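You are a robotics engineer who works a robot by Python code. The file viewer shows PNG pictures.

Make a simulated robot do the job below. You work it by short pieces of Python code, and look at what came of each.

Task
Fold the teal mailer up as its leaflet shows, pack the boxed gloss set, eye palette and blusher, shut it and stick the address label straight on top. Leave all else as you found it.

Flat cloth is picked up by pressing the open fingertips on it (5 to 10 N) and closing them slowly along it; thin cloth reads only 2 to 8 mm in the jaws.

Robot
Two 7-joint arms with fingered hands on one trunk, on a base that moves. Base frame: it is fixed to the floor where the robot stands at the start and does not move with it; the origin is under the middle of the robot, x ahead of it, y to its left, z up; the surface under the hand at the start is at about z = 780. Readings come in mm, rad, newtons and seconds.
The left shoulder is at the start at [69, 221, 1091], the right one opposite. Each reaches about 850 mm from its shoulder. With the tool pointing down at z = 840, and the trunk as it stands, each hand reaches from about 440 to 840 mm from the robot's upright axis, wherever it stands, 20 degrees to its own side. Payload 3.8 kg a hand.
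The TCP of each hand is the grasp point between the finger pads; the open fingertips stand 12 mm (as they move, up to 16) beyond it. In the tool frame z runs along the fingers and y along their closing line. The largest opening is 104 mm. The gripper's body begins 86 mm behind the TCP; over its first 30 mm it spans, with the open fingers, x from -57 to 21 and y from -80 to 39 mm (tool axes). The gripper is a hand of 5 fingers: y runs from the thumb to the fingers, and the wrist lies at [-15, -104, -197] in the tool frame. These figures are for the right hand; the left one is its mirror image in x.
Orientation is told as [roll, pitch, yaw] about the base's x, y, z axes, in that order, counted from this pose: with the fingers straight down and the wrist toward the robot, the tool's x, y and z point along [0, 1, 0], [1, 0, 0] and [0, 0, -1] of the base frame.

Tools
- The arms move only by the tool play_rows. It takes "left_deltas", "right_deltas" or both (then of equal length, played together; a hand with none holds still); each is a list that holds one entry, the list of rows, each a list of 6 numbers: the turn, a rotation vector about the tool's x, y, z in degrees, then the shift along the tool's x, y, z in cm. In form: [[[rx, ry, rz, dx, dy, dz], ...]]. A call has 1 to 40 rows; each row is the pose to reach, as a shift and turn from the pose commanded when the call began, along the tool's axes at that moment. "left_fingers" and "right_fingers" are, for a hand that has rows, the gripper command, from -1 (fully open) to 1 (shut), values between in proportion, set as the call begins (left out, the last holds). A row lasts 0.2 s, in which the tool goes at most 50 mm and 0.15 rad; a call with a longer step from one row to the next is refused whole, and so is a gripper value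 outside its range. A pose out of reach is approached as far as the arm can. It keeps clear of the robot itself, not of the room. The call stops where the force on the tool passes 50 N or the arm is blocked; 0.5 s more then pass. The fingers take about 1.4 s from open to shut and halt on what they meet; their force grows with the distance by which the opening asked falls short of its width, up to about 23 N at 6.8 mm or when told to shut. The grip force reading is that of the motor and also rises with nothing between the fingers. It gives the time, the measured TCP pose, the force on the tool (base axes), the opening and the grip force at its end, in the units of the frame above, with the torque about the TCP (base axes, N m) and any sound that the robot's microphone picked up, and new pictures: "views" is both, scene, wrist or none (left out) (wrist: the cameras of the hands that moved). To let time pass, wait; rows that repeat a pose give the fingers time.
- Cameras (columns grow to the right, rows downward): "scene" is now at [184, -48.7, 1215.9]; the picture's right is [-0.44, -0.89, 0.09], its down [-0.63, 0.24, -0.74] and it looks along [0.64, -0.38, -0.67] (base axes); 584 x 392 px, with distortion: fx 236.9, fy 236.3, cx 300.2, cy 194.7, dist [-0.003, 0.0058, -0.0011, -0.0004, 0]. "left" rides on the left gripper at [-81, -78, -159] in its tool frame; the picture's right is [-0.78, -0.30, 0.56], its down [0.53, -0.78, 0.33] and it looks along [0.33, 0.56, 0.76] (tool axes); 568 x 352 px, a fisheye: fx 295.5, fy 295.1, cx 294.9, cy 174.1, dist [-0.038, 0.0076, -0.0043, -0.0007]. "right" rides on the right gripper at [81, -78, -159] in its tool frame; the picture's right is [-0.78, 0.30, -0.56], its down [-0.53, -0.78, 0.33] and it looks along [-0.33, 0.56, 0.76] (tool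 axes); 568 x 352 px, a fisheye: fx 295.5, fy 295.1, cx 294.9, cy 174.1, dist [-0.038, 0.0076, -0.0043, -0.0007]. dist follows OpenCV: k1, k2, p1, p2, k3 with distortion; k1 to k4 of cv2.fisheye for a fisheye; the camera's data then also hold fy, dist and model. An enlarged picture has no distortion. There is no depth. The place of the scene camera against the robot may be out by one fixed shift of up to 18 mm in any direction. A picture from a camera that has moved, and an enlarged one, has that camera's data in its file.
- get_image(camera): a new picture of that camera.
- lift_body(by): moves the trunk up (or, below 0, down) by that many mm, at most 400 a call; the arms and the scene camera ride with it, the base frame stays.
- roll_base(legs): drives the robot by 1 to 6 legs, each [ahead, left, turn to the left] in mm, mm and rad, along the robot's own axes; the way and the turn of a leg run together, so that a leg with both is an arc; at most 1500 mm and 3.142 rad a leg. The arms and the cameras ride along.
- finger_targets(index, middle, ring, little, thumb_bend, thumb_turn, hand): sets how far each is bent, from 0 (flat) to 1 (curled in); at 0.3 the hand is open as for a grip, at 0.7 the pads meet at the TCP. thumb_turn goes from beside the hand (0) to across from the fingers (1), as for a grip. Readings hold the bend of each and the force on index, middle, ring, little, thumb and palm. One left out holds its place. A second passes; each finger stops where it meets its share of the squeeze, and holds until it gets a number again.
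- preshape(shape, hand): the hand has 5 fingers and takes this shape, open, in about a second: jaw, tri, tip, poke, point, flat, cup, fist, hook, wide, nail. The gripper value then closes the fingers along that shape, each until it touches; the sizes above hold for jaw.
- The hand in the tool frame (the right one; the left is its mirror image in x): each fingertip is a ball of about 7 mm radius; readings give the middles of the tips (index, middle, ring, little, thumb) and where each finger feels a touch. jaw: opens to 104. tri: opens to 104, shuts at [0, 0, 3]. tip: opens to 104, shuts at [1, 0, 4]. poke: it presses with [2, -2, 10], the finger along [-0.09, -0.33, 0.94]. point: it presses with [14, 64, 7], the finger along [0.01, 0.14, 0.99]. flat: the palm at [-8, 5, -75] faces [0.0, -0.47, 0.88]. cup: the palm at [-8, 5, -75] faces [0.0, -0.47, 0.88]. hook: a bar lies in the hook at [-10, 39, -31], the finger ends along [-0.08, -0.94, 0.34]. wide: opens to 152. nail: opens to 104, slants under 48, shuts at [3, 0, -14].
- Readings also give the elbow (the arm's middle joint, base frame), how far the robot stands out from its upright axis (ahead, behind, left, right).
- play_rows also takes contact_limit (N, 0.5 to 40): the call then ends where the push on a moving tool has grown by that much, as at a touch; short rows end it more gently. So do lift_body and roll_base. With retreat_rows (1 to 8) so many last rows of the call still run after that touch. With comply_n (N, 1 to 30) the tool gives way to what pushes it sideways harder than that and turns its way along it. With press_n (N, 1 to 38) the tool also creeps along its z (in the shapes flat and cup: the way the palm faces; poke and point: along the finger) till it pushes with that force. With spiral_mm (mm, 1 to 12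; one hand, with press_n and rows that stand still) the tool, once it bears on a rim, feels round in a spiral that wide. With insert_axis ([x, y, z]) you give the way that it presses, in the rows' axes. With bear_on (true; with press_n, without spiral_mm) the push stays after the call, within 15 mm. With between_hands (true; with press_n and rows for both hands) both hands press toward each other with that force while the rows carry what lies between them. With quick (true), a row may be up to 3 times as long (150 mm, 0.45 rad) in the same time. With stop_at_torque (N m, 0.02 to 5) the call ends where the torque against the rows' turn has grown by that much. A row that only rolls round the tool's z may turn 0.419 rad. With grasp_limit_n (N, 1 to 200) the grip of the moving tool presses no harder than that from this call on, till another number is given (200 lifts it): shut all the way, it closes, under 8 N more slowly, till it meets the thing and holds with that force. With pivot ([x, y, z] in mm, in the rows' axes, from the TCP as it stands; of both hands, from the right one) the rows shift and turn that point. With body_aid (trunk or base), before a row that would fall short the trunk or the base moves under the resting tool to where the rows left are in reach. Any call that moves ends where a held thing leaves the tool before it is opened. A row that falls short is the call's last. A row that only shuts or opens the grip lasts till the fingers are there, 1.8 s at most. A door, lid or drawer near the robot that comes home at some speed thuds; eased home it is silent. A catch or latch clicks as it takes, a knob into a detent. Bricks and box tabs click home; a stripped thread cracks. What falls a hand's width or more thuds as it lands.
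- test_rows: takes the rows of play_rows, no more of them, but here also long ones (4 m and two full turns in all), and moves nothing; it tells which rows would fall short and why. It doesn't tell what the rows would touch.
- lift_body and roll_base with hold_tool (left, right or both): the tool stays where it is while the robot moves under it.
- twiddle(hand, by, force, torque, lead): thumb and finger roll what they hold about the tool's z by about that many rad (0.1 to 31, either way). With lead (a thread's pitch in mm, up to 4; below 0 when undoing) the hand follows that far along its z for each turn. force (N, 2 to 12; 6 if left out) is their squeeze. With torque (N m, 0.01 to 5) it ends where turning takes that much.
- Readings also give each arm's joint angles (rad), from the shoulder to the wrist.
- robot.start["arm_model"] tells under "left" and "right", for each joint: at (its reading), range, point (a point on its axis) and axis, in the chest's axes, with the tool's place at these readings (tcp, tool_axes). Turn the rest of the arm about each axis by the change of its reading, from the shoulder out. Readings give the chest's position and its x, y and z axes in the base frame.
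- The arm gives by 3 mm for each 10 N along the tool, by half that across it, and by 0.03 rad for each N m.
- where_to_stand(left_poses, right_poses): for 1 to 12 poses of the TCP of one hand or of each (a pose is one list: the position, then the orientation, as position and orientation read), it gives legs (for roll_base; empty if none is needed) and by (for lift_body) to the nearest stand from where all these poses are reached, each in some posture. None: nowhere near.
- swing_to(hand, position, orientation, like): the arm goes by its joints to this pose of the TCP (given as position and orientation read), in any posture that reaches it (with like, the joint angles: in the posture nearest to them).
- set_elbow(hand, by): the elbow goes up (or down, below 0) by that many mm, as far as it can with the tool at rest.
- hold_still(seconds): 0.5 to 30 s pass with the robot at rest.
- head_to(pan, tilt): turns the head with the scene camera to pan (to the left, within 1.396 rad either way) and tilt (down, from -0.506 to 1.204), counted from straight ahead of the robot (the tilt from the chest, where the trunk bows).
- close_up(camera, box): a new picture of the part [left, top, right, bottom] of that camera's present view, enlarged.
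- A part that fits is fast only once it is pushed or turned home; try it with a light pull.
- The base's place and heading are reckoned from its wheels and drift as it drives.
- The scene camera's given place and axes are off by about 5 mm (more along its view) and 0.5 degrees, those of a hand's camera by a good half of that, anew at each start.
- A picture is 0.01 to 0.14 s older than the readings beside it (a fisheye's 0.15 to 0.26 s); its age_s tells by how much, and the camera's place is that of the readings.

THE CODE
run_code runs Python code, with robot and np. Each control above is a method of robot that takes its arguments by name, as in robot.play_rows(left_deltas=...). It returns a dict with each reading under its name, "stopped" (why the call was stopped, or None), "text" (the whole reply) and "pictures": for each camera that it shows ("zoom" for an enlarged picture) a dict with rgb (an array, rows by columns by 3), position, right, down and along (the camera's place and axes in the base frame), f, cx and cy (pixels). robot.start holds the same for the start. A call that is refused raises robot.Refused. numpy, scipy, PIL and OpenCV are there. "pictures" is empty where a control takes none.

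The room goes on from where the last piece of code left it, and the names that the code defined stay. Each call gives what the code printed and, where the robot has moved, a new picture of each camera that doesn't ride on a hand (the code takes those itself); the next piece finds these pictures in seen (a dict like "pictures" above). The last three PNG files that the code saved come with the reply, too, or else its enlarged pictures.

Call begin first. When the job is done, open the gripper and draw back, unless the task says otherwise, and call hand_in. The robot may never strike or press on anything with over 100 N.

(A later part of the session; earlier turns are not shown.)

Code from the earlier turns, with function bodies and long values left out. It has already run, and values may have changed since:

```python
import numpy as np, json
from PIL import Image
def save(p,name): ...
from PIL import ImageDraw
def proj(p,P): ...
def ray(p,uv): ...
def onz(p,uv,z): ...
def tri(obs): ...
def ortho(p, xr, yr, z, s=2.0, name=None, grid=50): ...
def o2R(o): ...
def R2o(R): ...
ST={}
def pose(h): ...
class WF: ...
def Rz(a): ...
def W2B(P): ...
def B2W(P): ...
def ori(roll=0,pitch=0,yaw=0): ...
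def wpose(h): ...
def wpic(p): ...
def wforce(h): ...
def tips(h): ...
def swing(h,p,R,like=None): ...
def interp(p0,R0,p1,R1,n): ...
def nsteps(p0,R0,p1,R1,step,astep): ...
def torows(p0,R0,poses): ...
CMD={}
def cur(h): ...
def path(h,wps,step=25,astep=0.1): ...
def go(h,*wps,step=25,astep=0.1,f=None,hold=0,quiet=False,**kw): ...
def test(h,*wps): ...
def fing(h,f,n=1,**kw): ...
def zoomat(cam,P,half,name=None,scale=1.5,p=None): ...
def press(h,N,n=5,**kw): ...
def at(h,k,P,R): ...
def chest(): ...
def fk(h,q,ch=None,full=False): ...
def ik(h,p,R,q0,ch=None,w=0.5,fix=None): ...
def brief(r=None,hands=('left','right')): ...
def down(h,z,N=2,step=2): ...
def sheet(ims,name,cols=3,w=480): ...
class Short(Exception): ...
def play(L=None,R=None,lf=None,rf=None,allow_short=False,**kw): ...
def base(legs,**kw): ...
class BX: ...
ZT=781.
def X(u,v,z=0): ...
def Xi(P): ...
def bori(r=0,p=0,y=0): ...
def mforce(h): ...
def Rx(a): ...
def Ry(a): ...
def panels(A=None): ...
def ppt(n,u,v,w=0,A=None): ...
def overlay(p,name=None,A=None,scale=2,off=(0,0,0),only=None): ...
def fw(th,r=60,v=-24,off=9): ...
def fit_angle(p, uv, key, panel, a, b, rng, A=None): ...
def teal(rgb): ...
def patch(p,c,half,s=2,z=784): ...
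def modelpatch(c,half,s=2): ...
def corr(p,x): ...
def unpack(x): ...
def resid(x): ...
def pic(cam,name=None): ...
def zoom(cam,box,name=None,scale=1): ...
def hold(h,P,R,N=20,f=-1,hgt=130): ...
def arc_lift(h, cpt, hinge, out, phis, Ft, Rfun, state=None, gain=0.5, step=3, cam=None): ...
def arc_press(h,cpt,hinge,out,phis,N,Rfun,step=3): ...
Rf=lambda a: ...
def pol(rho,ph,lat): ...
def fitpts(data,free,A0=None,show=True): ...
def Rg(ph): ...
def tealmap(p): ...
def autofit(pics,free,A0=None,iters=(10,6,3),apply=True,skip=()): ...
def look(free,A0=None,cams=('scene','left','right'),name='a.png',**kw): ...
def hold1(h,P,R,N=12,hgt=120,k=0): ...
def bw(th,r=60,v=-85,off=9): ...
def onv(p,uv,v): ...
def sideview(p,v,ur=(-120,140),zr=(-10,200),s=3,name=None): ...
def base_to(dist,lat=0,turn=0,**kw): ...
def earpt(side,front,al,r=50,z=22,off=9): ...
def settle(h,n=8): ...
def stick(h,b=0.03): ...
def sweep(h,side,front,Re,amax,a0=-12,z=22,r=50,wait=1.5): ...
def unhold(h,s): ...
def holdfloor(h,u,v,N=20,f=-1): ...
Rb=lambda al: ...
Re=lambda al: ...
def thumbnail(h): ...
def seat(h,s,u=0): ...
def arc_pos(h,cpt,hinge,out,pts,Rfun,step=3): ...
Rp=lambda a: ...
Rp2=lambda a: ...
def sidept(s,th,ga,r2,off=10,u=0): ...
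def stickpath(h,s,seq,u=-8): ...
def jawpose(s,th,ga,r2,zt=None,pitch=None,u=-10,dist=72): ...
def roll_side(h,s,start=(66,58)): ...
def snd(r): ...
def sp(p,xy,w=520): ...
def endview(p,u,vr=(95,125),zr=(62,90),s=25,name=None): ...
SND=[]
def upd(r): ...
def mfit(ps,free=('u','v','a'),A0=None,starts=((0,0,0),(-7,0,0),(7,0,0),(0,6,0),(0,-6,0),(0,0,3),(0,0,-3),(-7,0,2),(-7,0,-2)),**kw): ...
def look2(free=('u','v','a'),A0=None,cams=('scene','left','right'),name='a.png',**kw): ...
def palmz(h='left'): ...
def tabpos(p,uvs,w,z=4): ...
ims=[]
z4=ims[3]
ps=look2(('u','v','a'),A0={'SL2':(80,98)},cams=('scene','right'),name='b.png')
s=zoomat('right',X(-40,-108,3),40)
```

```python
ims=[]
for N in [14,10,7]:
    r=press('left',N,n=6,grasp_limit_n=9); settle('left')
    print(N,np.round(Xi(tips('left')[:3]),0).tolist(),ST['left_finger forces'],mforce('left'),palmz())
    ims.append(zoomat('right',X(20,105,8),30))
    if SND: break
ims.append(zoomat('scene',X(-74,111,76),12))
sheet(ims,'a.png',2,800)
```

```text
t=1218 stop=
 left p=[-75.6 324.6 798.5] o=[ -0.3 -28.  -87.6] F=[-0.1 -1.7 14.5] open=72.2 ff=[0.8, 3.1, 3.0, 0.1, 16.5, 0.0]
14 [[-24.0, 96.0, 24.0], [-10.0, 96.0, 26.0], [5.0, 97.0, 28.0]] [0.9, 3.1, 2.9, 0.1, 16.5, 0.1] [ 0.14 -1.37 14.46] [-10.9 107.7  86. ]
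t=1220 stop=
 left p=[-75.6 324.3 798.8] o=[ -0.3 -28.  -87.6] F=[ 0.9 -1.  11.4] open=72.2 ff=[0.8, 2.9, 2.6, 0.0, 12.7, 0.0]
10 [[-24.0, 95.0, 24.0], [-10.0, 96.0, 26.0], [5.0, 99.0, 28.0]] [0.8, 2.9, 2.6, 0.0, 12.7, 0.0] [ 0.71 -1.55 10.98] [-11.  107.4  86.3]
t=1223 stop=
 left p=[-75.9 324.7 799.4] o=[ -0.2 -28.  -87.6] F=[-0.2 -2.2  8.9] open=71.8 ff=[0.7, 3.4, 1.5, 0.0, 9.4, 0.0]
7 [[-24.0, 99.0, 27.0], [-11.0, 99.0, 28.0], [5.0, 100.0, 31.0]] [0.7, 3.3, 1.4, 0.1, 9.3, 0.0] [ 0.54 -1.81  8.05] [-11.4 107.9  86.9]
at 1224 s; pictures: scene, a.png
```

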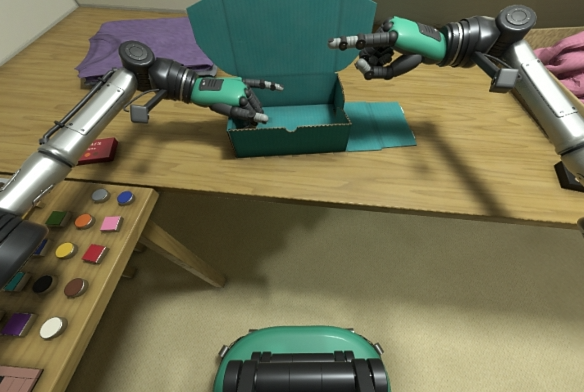

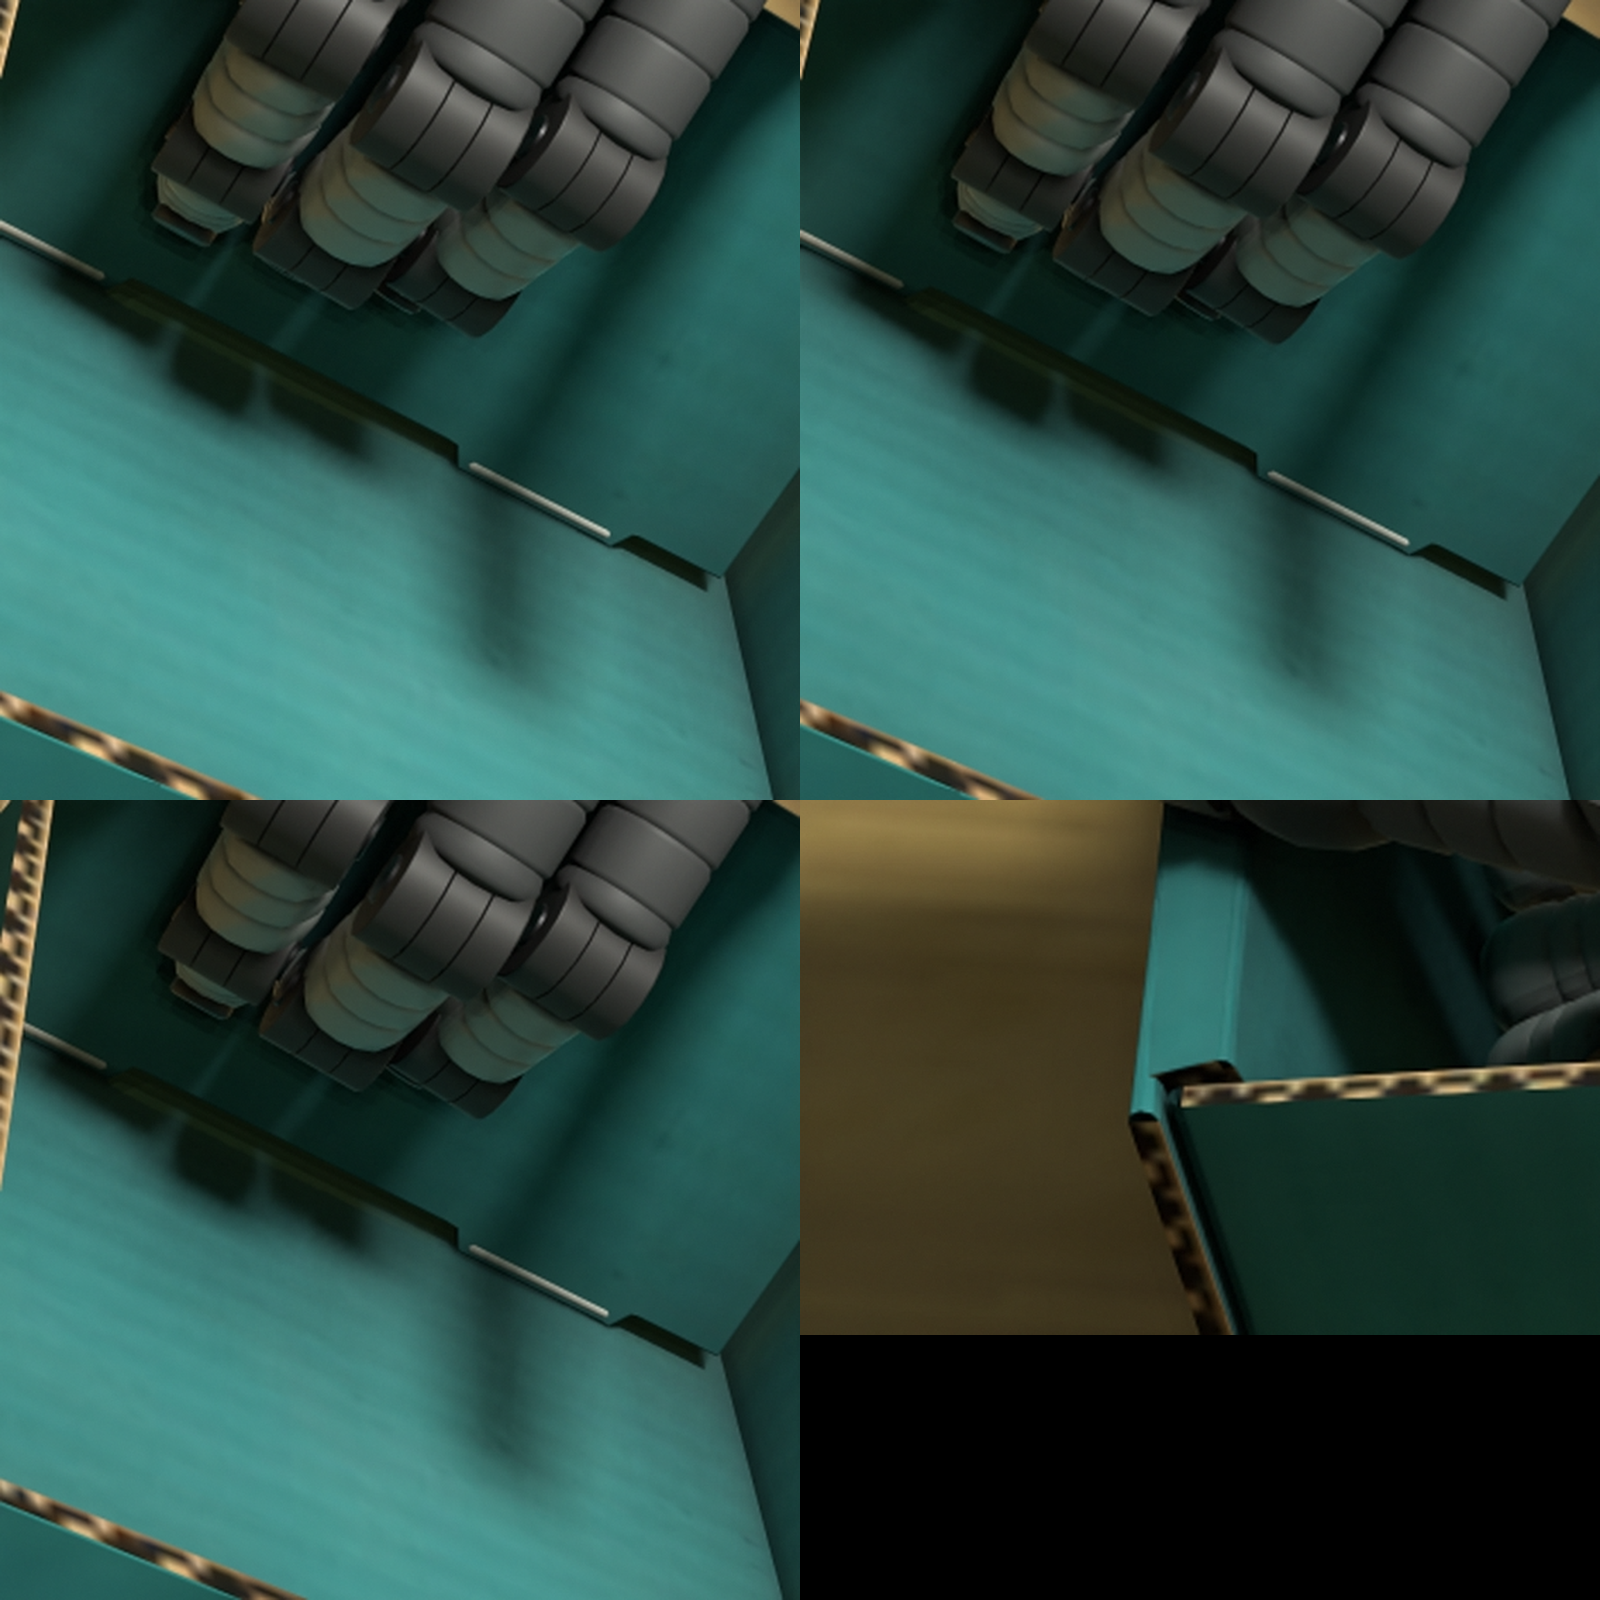

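```python
BX.a+=np.radians(2); BX.u+=4
go('right',(X(0,-60,170),bori(0,-20,80)),(X(10,10,160),bori(0,0,80)),step=15,hold=2,quiet=True)
ps=look2(('u','v','a'),A0={'SL2':(80,94)},cams=('scene','right'),name=None)
a=zoomat('right',X(45,104,10),30); b=zoomat('right',X(-45,104,10),30); c=zoomat('scene',X(55,104,30),22)
print(np.round(Xi(tips('left')[:3]),1).tolist(), np.round(Xi(ps[1]['position'])))
sheet([overlay(a,None,{'SL2':(90,90),'SL':90},1.5,only=['floor']),overlay(b,None,{},1.5,only=['floor']),c,overlay(ps[1],None,{'SL2':(80,94)},1.5)],'a.png',2,800)
```

```text
54 fit {'u': '-31.7(0.2)', 'v': '259.1(0.6)', 'a': '10.2(0.2)'} n 68 med 0.27
52 fit {'u': '-33.3(0.3)', 'v': '259.6(0.6)', 'a': '8.1(0.2)'} n 74 med 0.43
51 fit {'u': '-33.3(0.3)', 'v': '259.7(0.6)', 'a': '8.0(0.2)'} n 71 med 0.39
[[-32.9, 94.5, 26.7], [-18.7, 94.0, 28.6], [-2.7, 95.3, 31.4]] [-98. -58. 320.]
at 1227 s; pictures: scene, a.png
```

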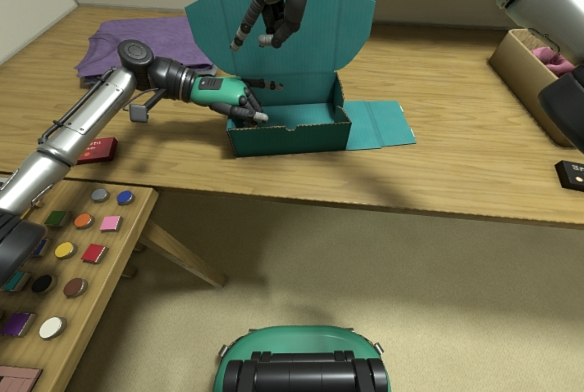

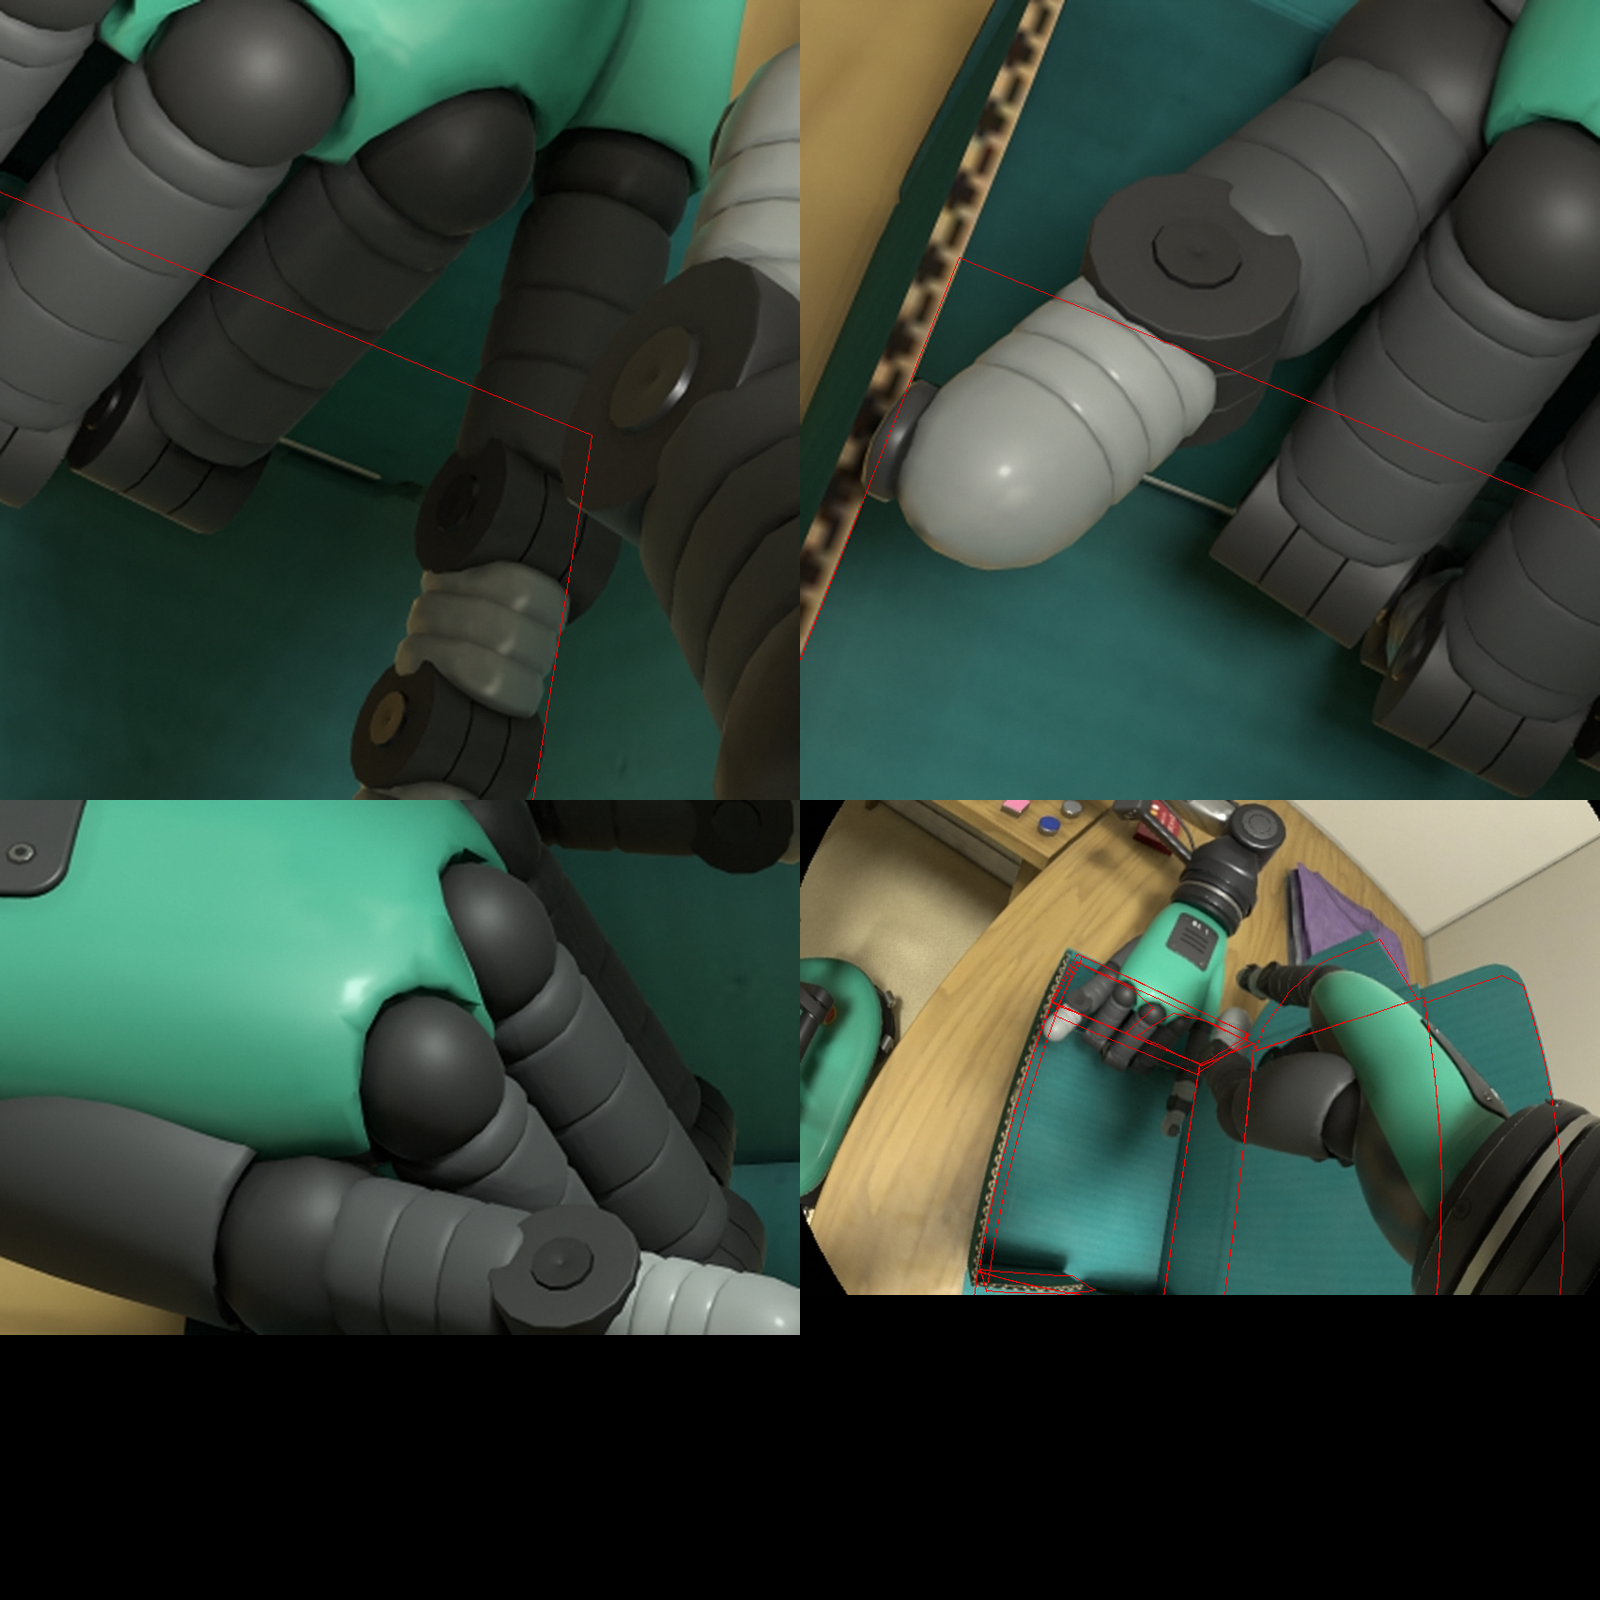

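```python
go('right',(X(-20,-60,175),bori(0,-15,78)),step=15,hold=1,quiet=True)
r=upd(robot.finger_targets(index=0.62,middle=0.62,ring=0.62,hand='left')); settle('left')
CMD.pop('left',None); p0,R0=wpose('left')
go('left',p0+[0,0,12],step=3,hold=1,quiet=True)
go('left',p0+[0,0,85],step=10,quiet=True)
go('left',(X(-30,190,170),bori(0,0,-85)),step=15,quiet=True)
upd(robot.preshape(shape='jaw',hand='left'))
ps=look2(('u','v','a'),A0={'SL2':(70,95)},name='b.png')
a=zoomat('right',X(0,100,10),50); c=zoomat('scene',X(0,104,40),35)
sheet([a,c],'a.png',2,800)
```

```text
114 fit {'u': '-25.4(0.2)', 'v': '262.3(0.4)', 'a': '10.2(0.3)'} n 166 med 0.45
113 fit {'u': '-25.4(0.2)', 'v': '262.3(0.4)', 'a': '10.3(0.3)'} n 164 med 0.45
111 fit {'u': '-25.4(0.2)', 'v': '262.3(0.4)', 'a': '10.3(0.3)'} n 162 med 0.46
at 1240 s; pictures: scene, b.png, a.png
```

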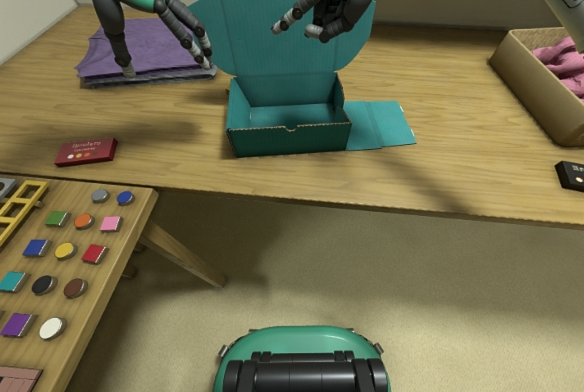

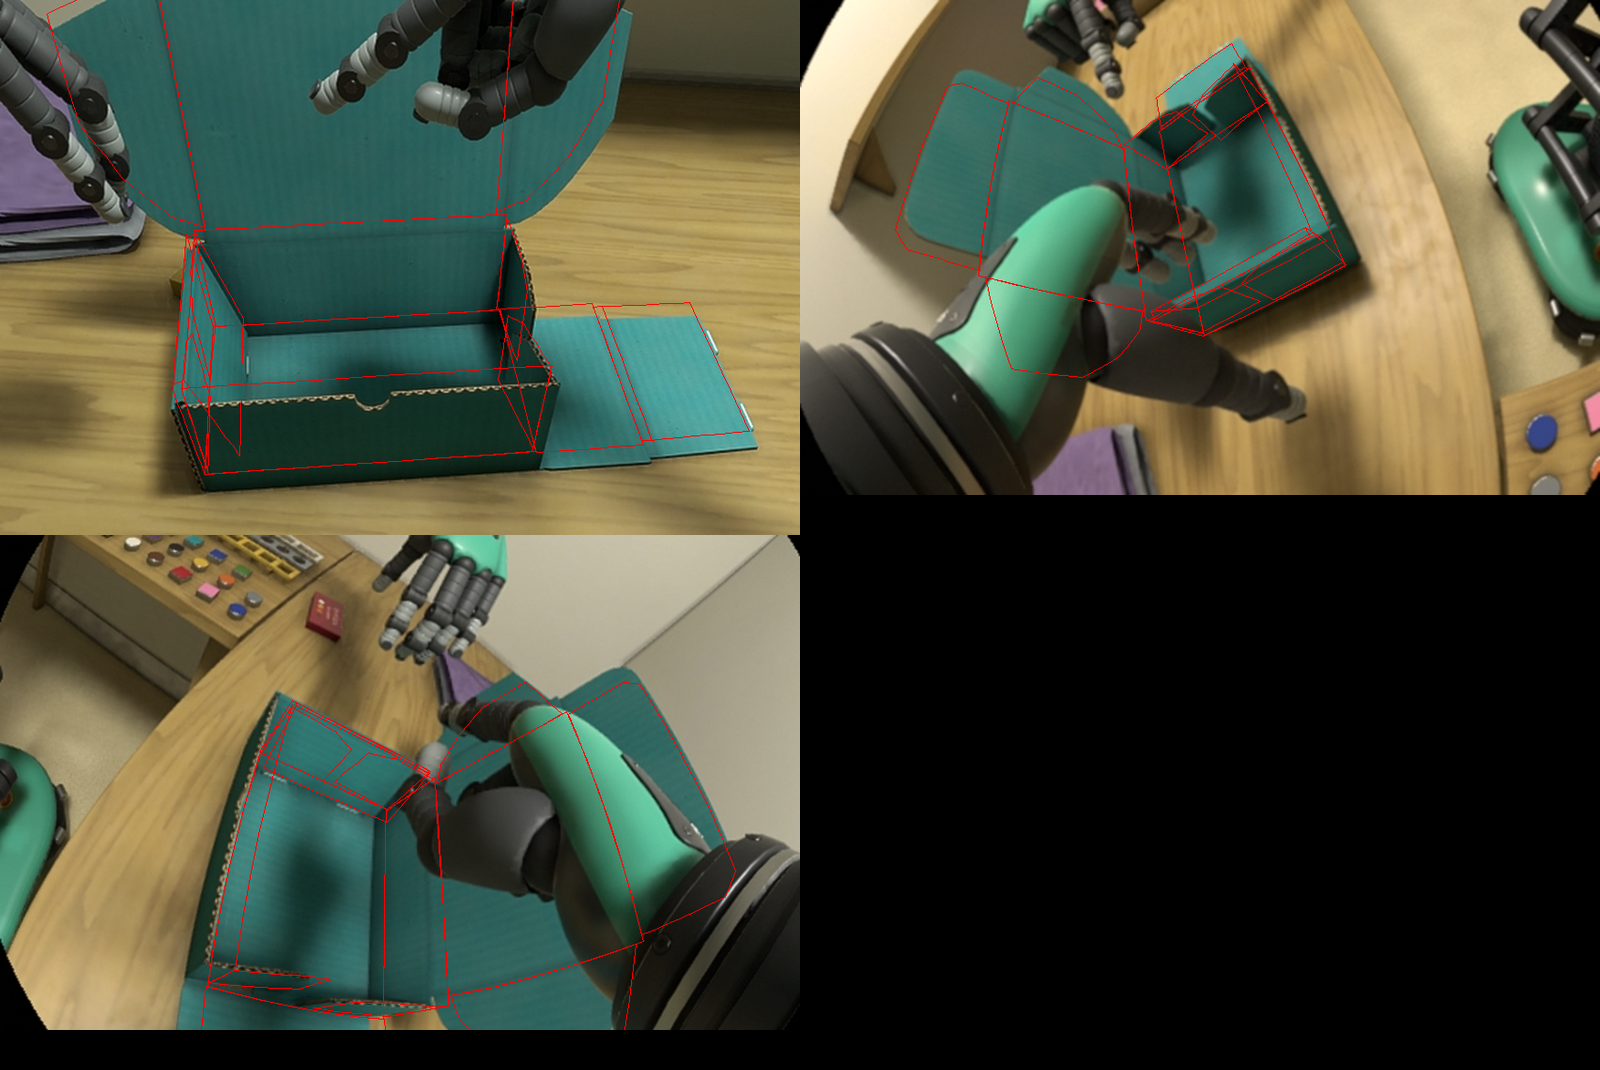

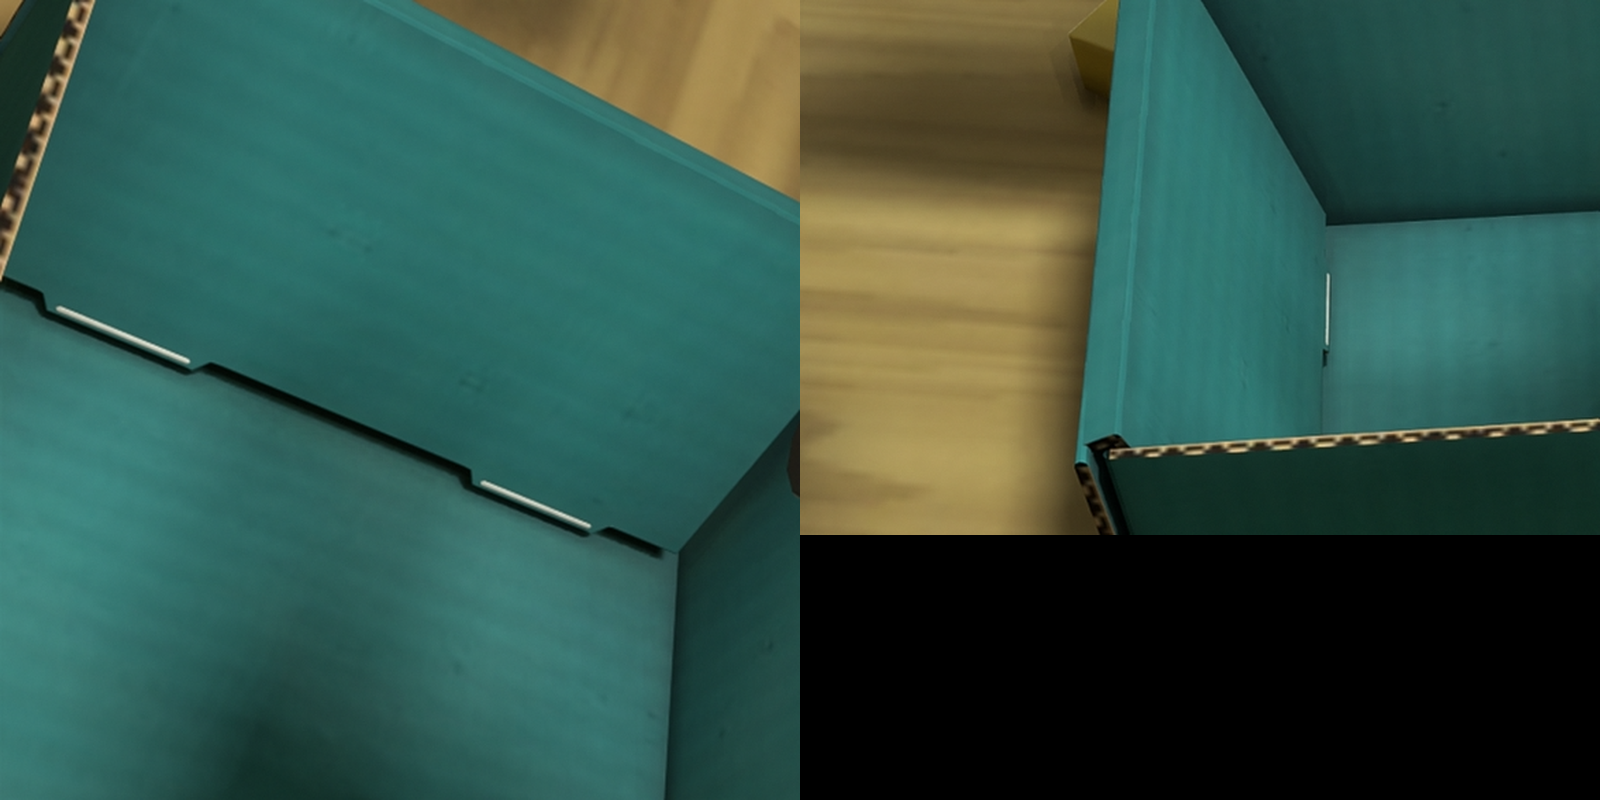

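```python
def manual(p,l,r_,w=800):
    k=p['rgb'].shape[1]/w
    A=onz(p,np.array(l)*k,ZT+77); B=onz(p,np.array(r_)*k,ZT+77); d=A-B
    BX.a=np.arctan2(-d[0],d[1]); c=(A+B)/2+Rz(BX.a)@np.array([75.5,0,0]); BX.u,BX.v=c[0],c[1]
    print('manual',round(BX.u,1),round(BX.v,1),round(np.degrees(BX.a),1),'len',round(np.linalg.norm(d),1))
manual(ps[0],(182,405),(557,383))
A=autofit(ps,['u','v','a'],{'SL2':(68,96)},iters=(5,3,2))
sheet([overlay(p,None,A,1.5) for p in ps],'a.png',2,800)
print(ST['left_fingertips'])
```

```text
manual -39.0 258.2 9.8 len 222.0
fit {'u': '-42.8(0.6)', 'v': '258.6(0.3)', 'a': '10.5(0.2)'} n 168 med 0.49
[[-5.5, 58.7, 3.2], [10.5, 55.8, 4.0], [27.6, 54.6, 0.4], [45.2, 61.1, -22.0], [-7.5, -52.1, 4.7]]
at 1240 s; pictures: a.png
```

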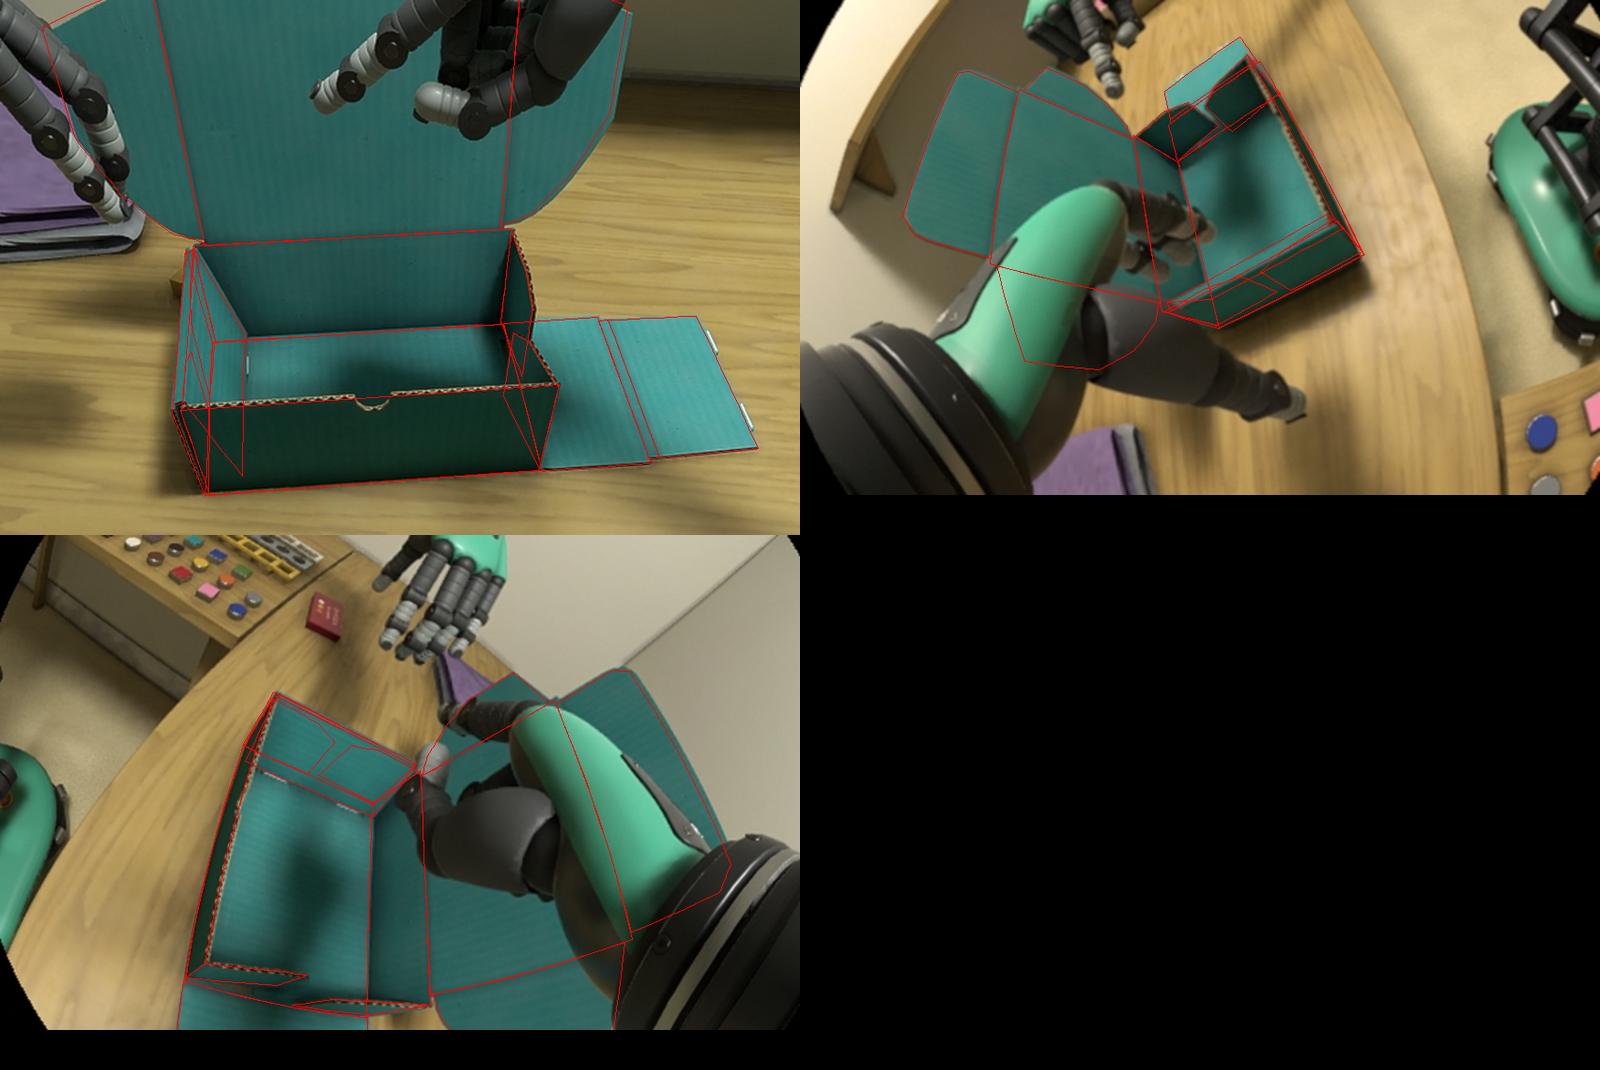

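```python
upd(robot.preshape(shape='tri',hand='left')); settle('left'); print(ST['left_fingertips'])
R=bori(0,0,-90)
go('left',(X(-5,108,130),R),f=-0.35,step=15,hold=4,quiet=True,grasp_limit_n=8); settle('left'); print(ST['left_fingertips'])
r=go('left',(X(-5,108,45),R),step=8,contact_limit=4,quiet=True)
r=go('left',(X(-5,109,22),R),step=4,hold=1,contact_limit=4)
go('right',(X(0,-110,125),bori(0,-40,80)),step=15,hold=1,quiet=True)
print(np.round(Xi(tips('left')),1).tolist())
sheet([zoomat('right',X(0,100,30),60),zoomat('scene',X(0,100,50),50)],'a.png',2,800)
```

```text
[[-7.9, 57.6, 3.3], [9.2, 58.8, 3.6], [24.9, -6.9, -54.8], [36.3, -7.9, -62.3], [0.2, -58.5, 0.5]]
[[-8.2, 41.9, 3.7], [8.7, 42.2, 4.0], [24.9, -6.9, -54.8], [36.3, -7.9, -62.3], [-0.4, -42.6, 3.4]]
t=1249 stop=stopped in row 11 (left hand): the force on the tool changed by as much as was asked; the commanded pose now l
 left p=[-66.8 362.1 827.7] o=[  0.3  -0.5 -79.2] F=[-0.5 -0.1  1. ] open=70.5 ff=[0.1, 0.1, 1.3, 0.0, 0.1, 0.0]
t=1250 stop=stopped in row 3 (left hand): the force on the tool changed by as much as was asked; the commanded pose now li
 left p=[-67.  362.5 827.3] o=[  0.3  -0.4 -79.4] F=[ 0.3 -0.2  2.6] open=70.5 ff=[0.0, 0.0, 2.8, 0.2, 0.0, 0.0]
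[[-12.9, 64.5, 42.8], [4.0, 64.2, 42.6], [19.8, 113.8, 101.2], [30.9, 115.1, 108.0], [-5.2, 149.0, 42.6]]
at 1253 s; pictures: scene, a.png
```

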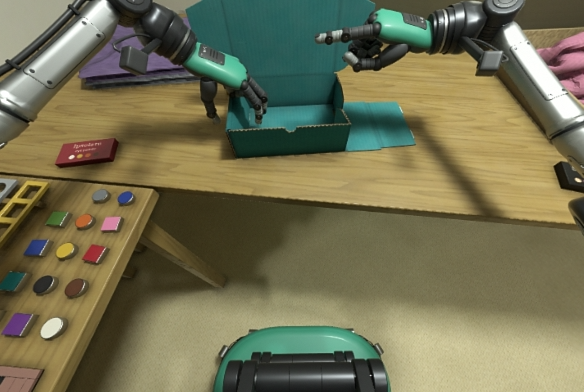

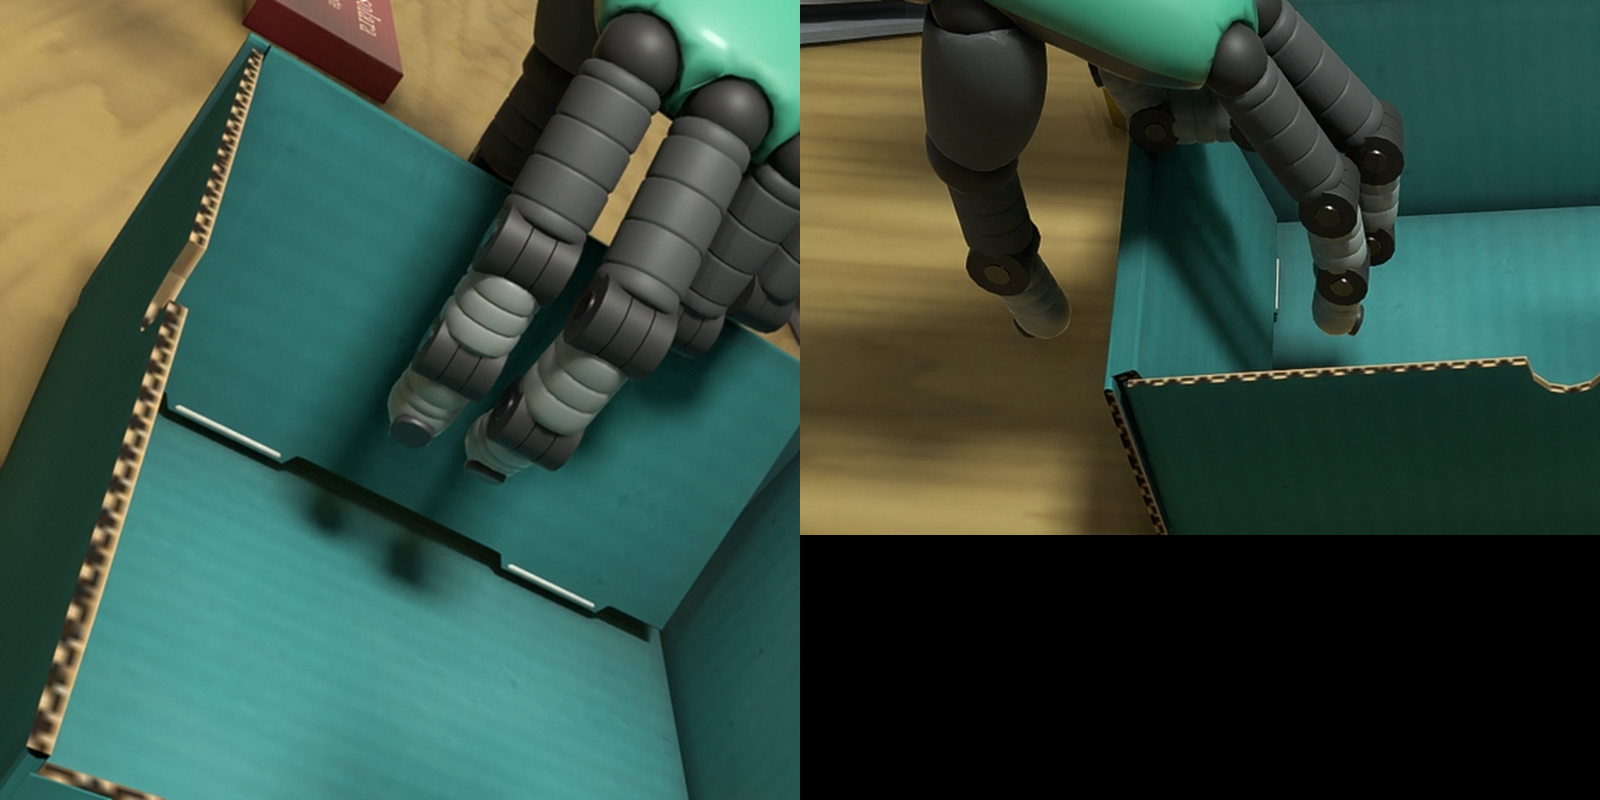

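```python
CMD.pop('left',None)
go('left',(X(-12,108,115),R),step=12,quiet=True)
upd(robot.preshape(shape='jaw',hand='left')); settle('left')
fing('left',-0.35,4); settle('left')
r=go('left',(X(-12,109,45),R),step=8,contact_limit=4,quiet=True)
r=go('left',(X(-12,110,22),R),step=4,hold=1,contact_limit=4)
print(np.round(Xi(tips('left')),1).tolist())
ims=[]
if not r['stopped']:
    for lim in [6,12,200]:
        r=fing('left',1,6,grasp_limit_n=lim); settle('left')
        print(lim,ST['left_opening'],ST['left_finger forces'],np.round(Xi(tips('left')),1).tolist(),mforce('left'))
        ims.append(zoomat('right',X(20,104,15),35))
        if SND: break
    ims.append(zoomat('scene',X(-74,111,76),12))
    sheet(ims,'a.png',2,800)
```

```text
t=1265 stop=
 left p=[-74.8 365.3 801.5] o=[ -0.3   0.2 -79.4] F=[-0.9 -0.6 -0.4] open=70.5 ff=[0.1, 0.0, 0.0, 0.1, 0.0, 0.0]
[[-18.0, 68.7, 16.0], [-0.7, 67.9, 16.0], [16.4, 67.6, 20.2], [30.7, 68.3, 33.1], [-11.9, 153.4, 18.2]]
6 9.9 [3.5, 0.1, 1.4, 0.0, 5.0, 0.0] [[-17.5, 105.9, 16.3], [-1.4, 104.6, 17.4], [15.6, 105.9, 19.4], [30.9, 67.6, 33.0], [-11.5, 130.5, 18.0]] [-0.01  0.35  0.02]
12 7.7 [6.8, 1.0, 1.8, 0.0, 9.4, 0.0] [[-19.1, 109.0, 16.6], [-1.4, 106.8, 18.3], [15.5, 105.8, 21.1], [31.0, 67.6, 32.9], [-11.2, 128.0, 18.2]] [-0.41 -0.19 -0.11]
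200 3.7 [13.7, 3.3, 2.9, 0.0, 20.2, 0.0] [[-19.0, 109.7, 16.4], [-1.1, 108.2, 18.7], [14.9, 107.6, 19.6], [31.5, 70.0, 31.7], [-11.3, 128.0, 18.1]] [ 0.03 -0.24 -0.01]
at 1273 s; pictures: scene, a.png
```

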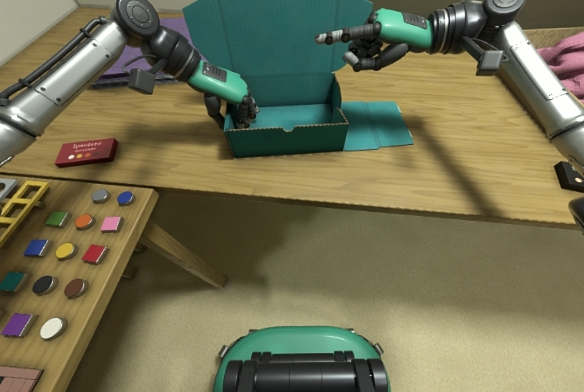

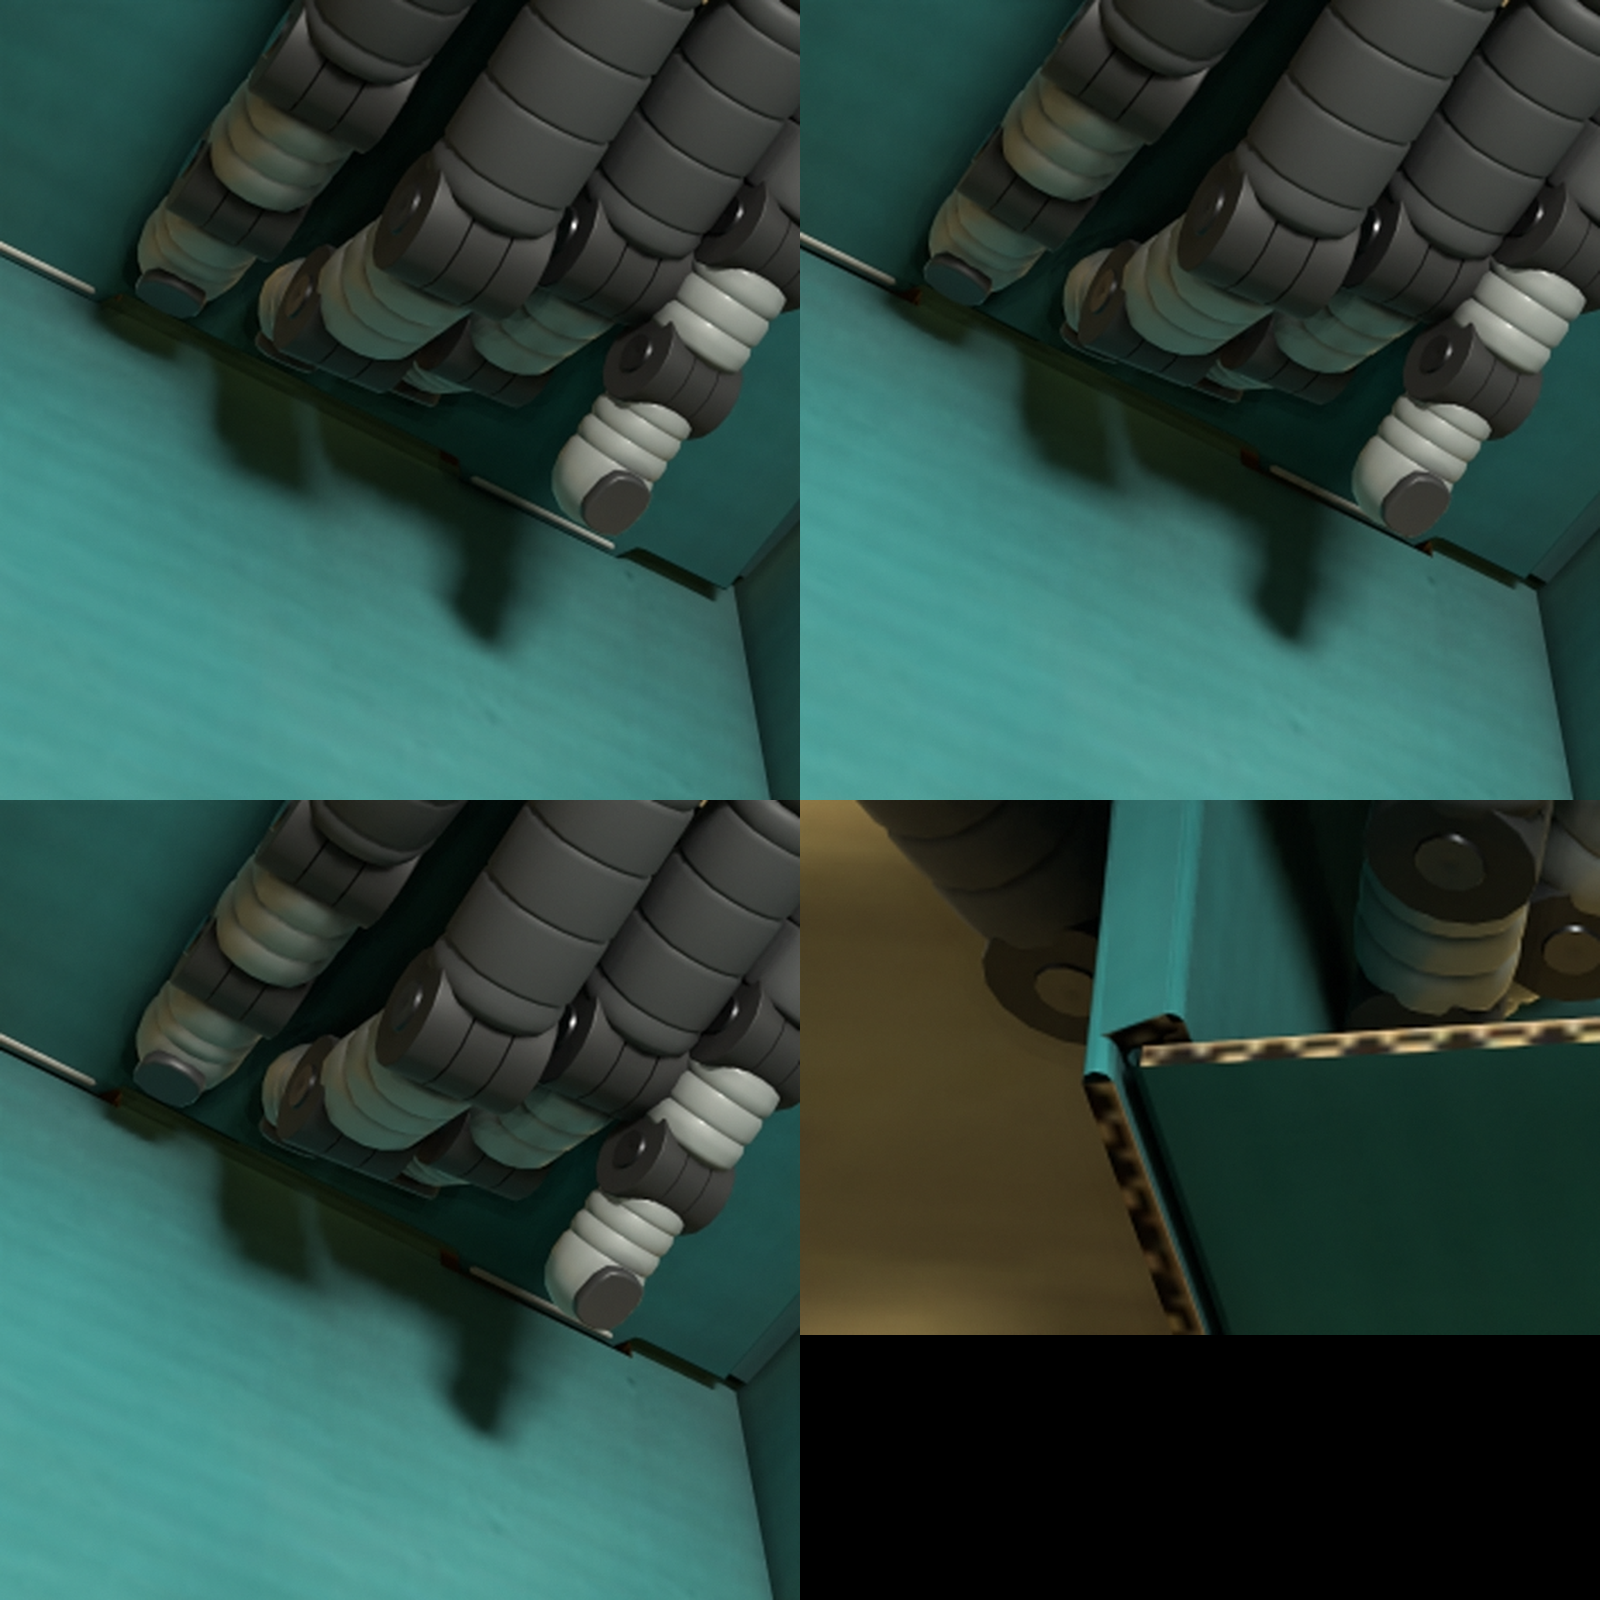

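```python
BX.v+=6; BX.u-=1
go('right',(X(-70,-30,170),bori(0,0,45)),step=15,hold=1,quiet=True)
upd(robot.preshape(shape='point',hand='right')); settle('right'); print(ST['right_fingertips'][0])
ps=look(['u','v','a'],A0={'SL2':(75,105)},name='b.png',iters=(6,3,2))
RR=bori(0,8,32)
go('right',at('right',0,X(-75,70,130),RR),at('right',0,X(-58,109,103),RR),step=10,hold=2)
p=pic('right'); print(np.round(Xi(p['position'])))
b=zoomat('right',X(-62,109,85),35); a=zoomat('scene',X(-62,109,85),18); c=zoomat('left',X(-62,109,85),50)
def mark(p,pts,sc=None):
    im=Image.fromarray(np.asarray(p['rgb']).astype(np.uint8)); sc=sc or 800/im.width; im=im.resize((int(im.width*sc),int(im.height*sc)),Image.LANCZOS); d=ImageDraw.Draw(im)
    for P in pts:
        uv=(proj(p,np.array(P,float))+0.5)*sc; d.ellipse([uv[0]-2,uv[1]-2,uv[0]+2,uv[1]+2],fill=(255,0,0))
    return im
pts=[X(u,109,79.5) for u in(-73,-65,-58,-50,-40)]+[tips('right')[0]]
sheet([mark(q,pts) for q in(a,b,c)],'a.png',2,800)
```

```text
[14.0, 62.8, 0.0]
fit {'u': '-41.1(0.5)', 'v': '264.4(0.5)', 'a': '11.3(0.2)'} n 109 med 0.62
t=1281 stop=
 right p=[-154.   308.2  892.2] o=[-0.1  7.9 43.3] F=[-0.8 -0.3 -0.1] open=0.0 ff=[0.1, 0.0, 0.0, 0.0, 0.0, 0.1]
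[-195.  104.  280.]
at 1281 s; pictures: scene, b.png, a.png
```

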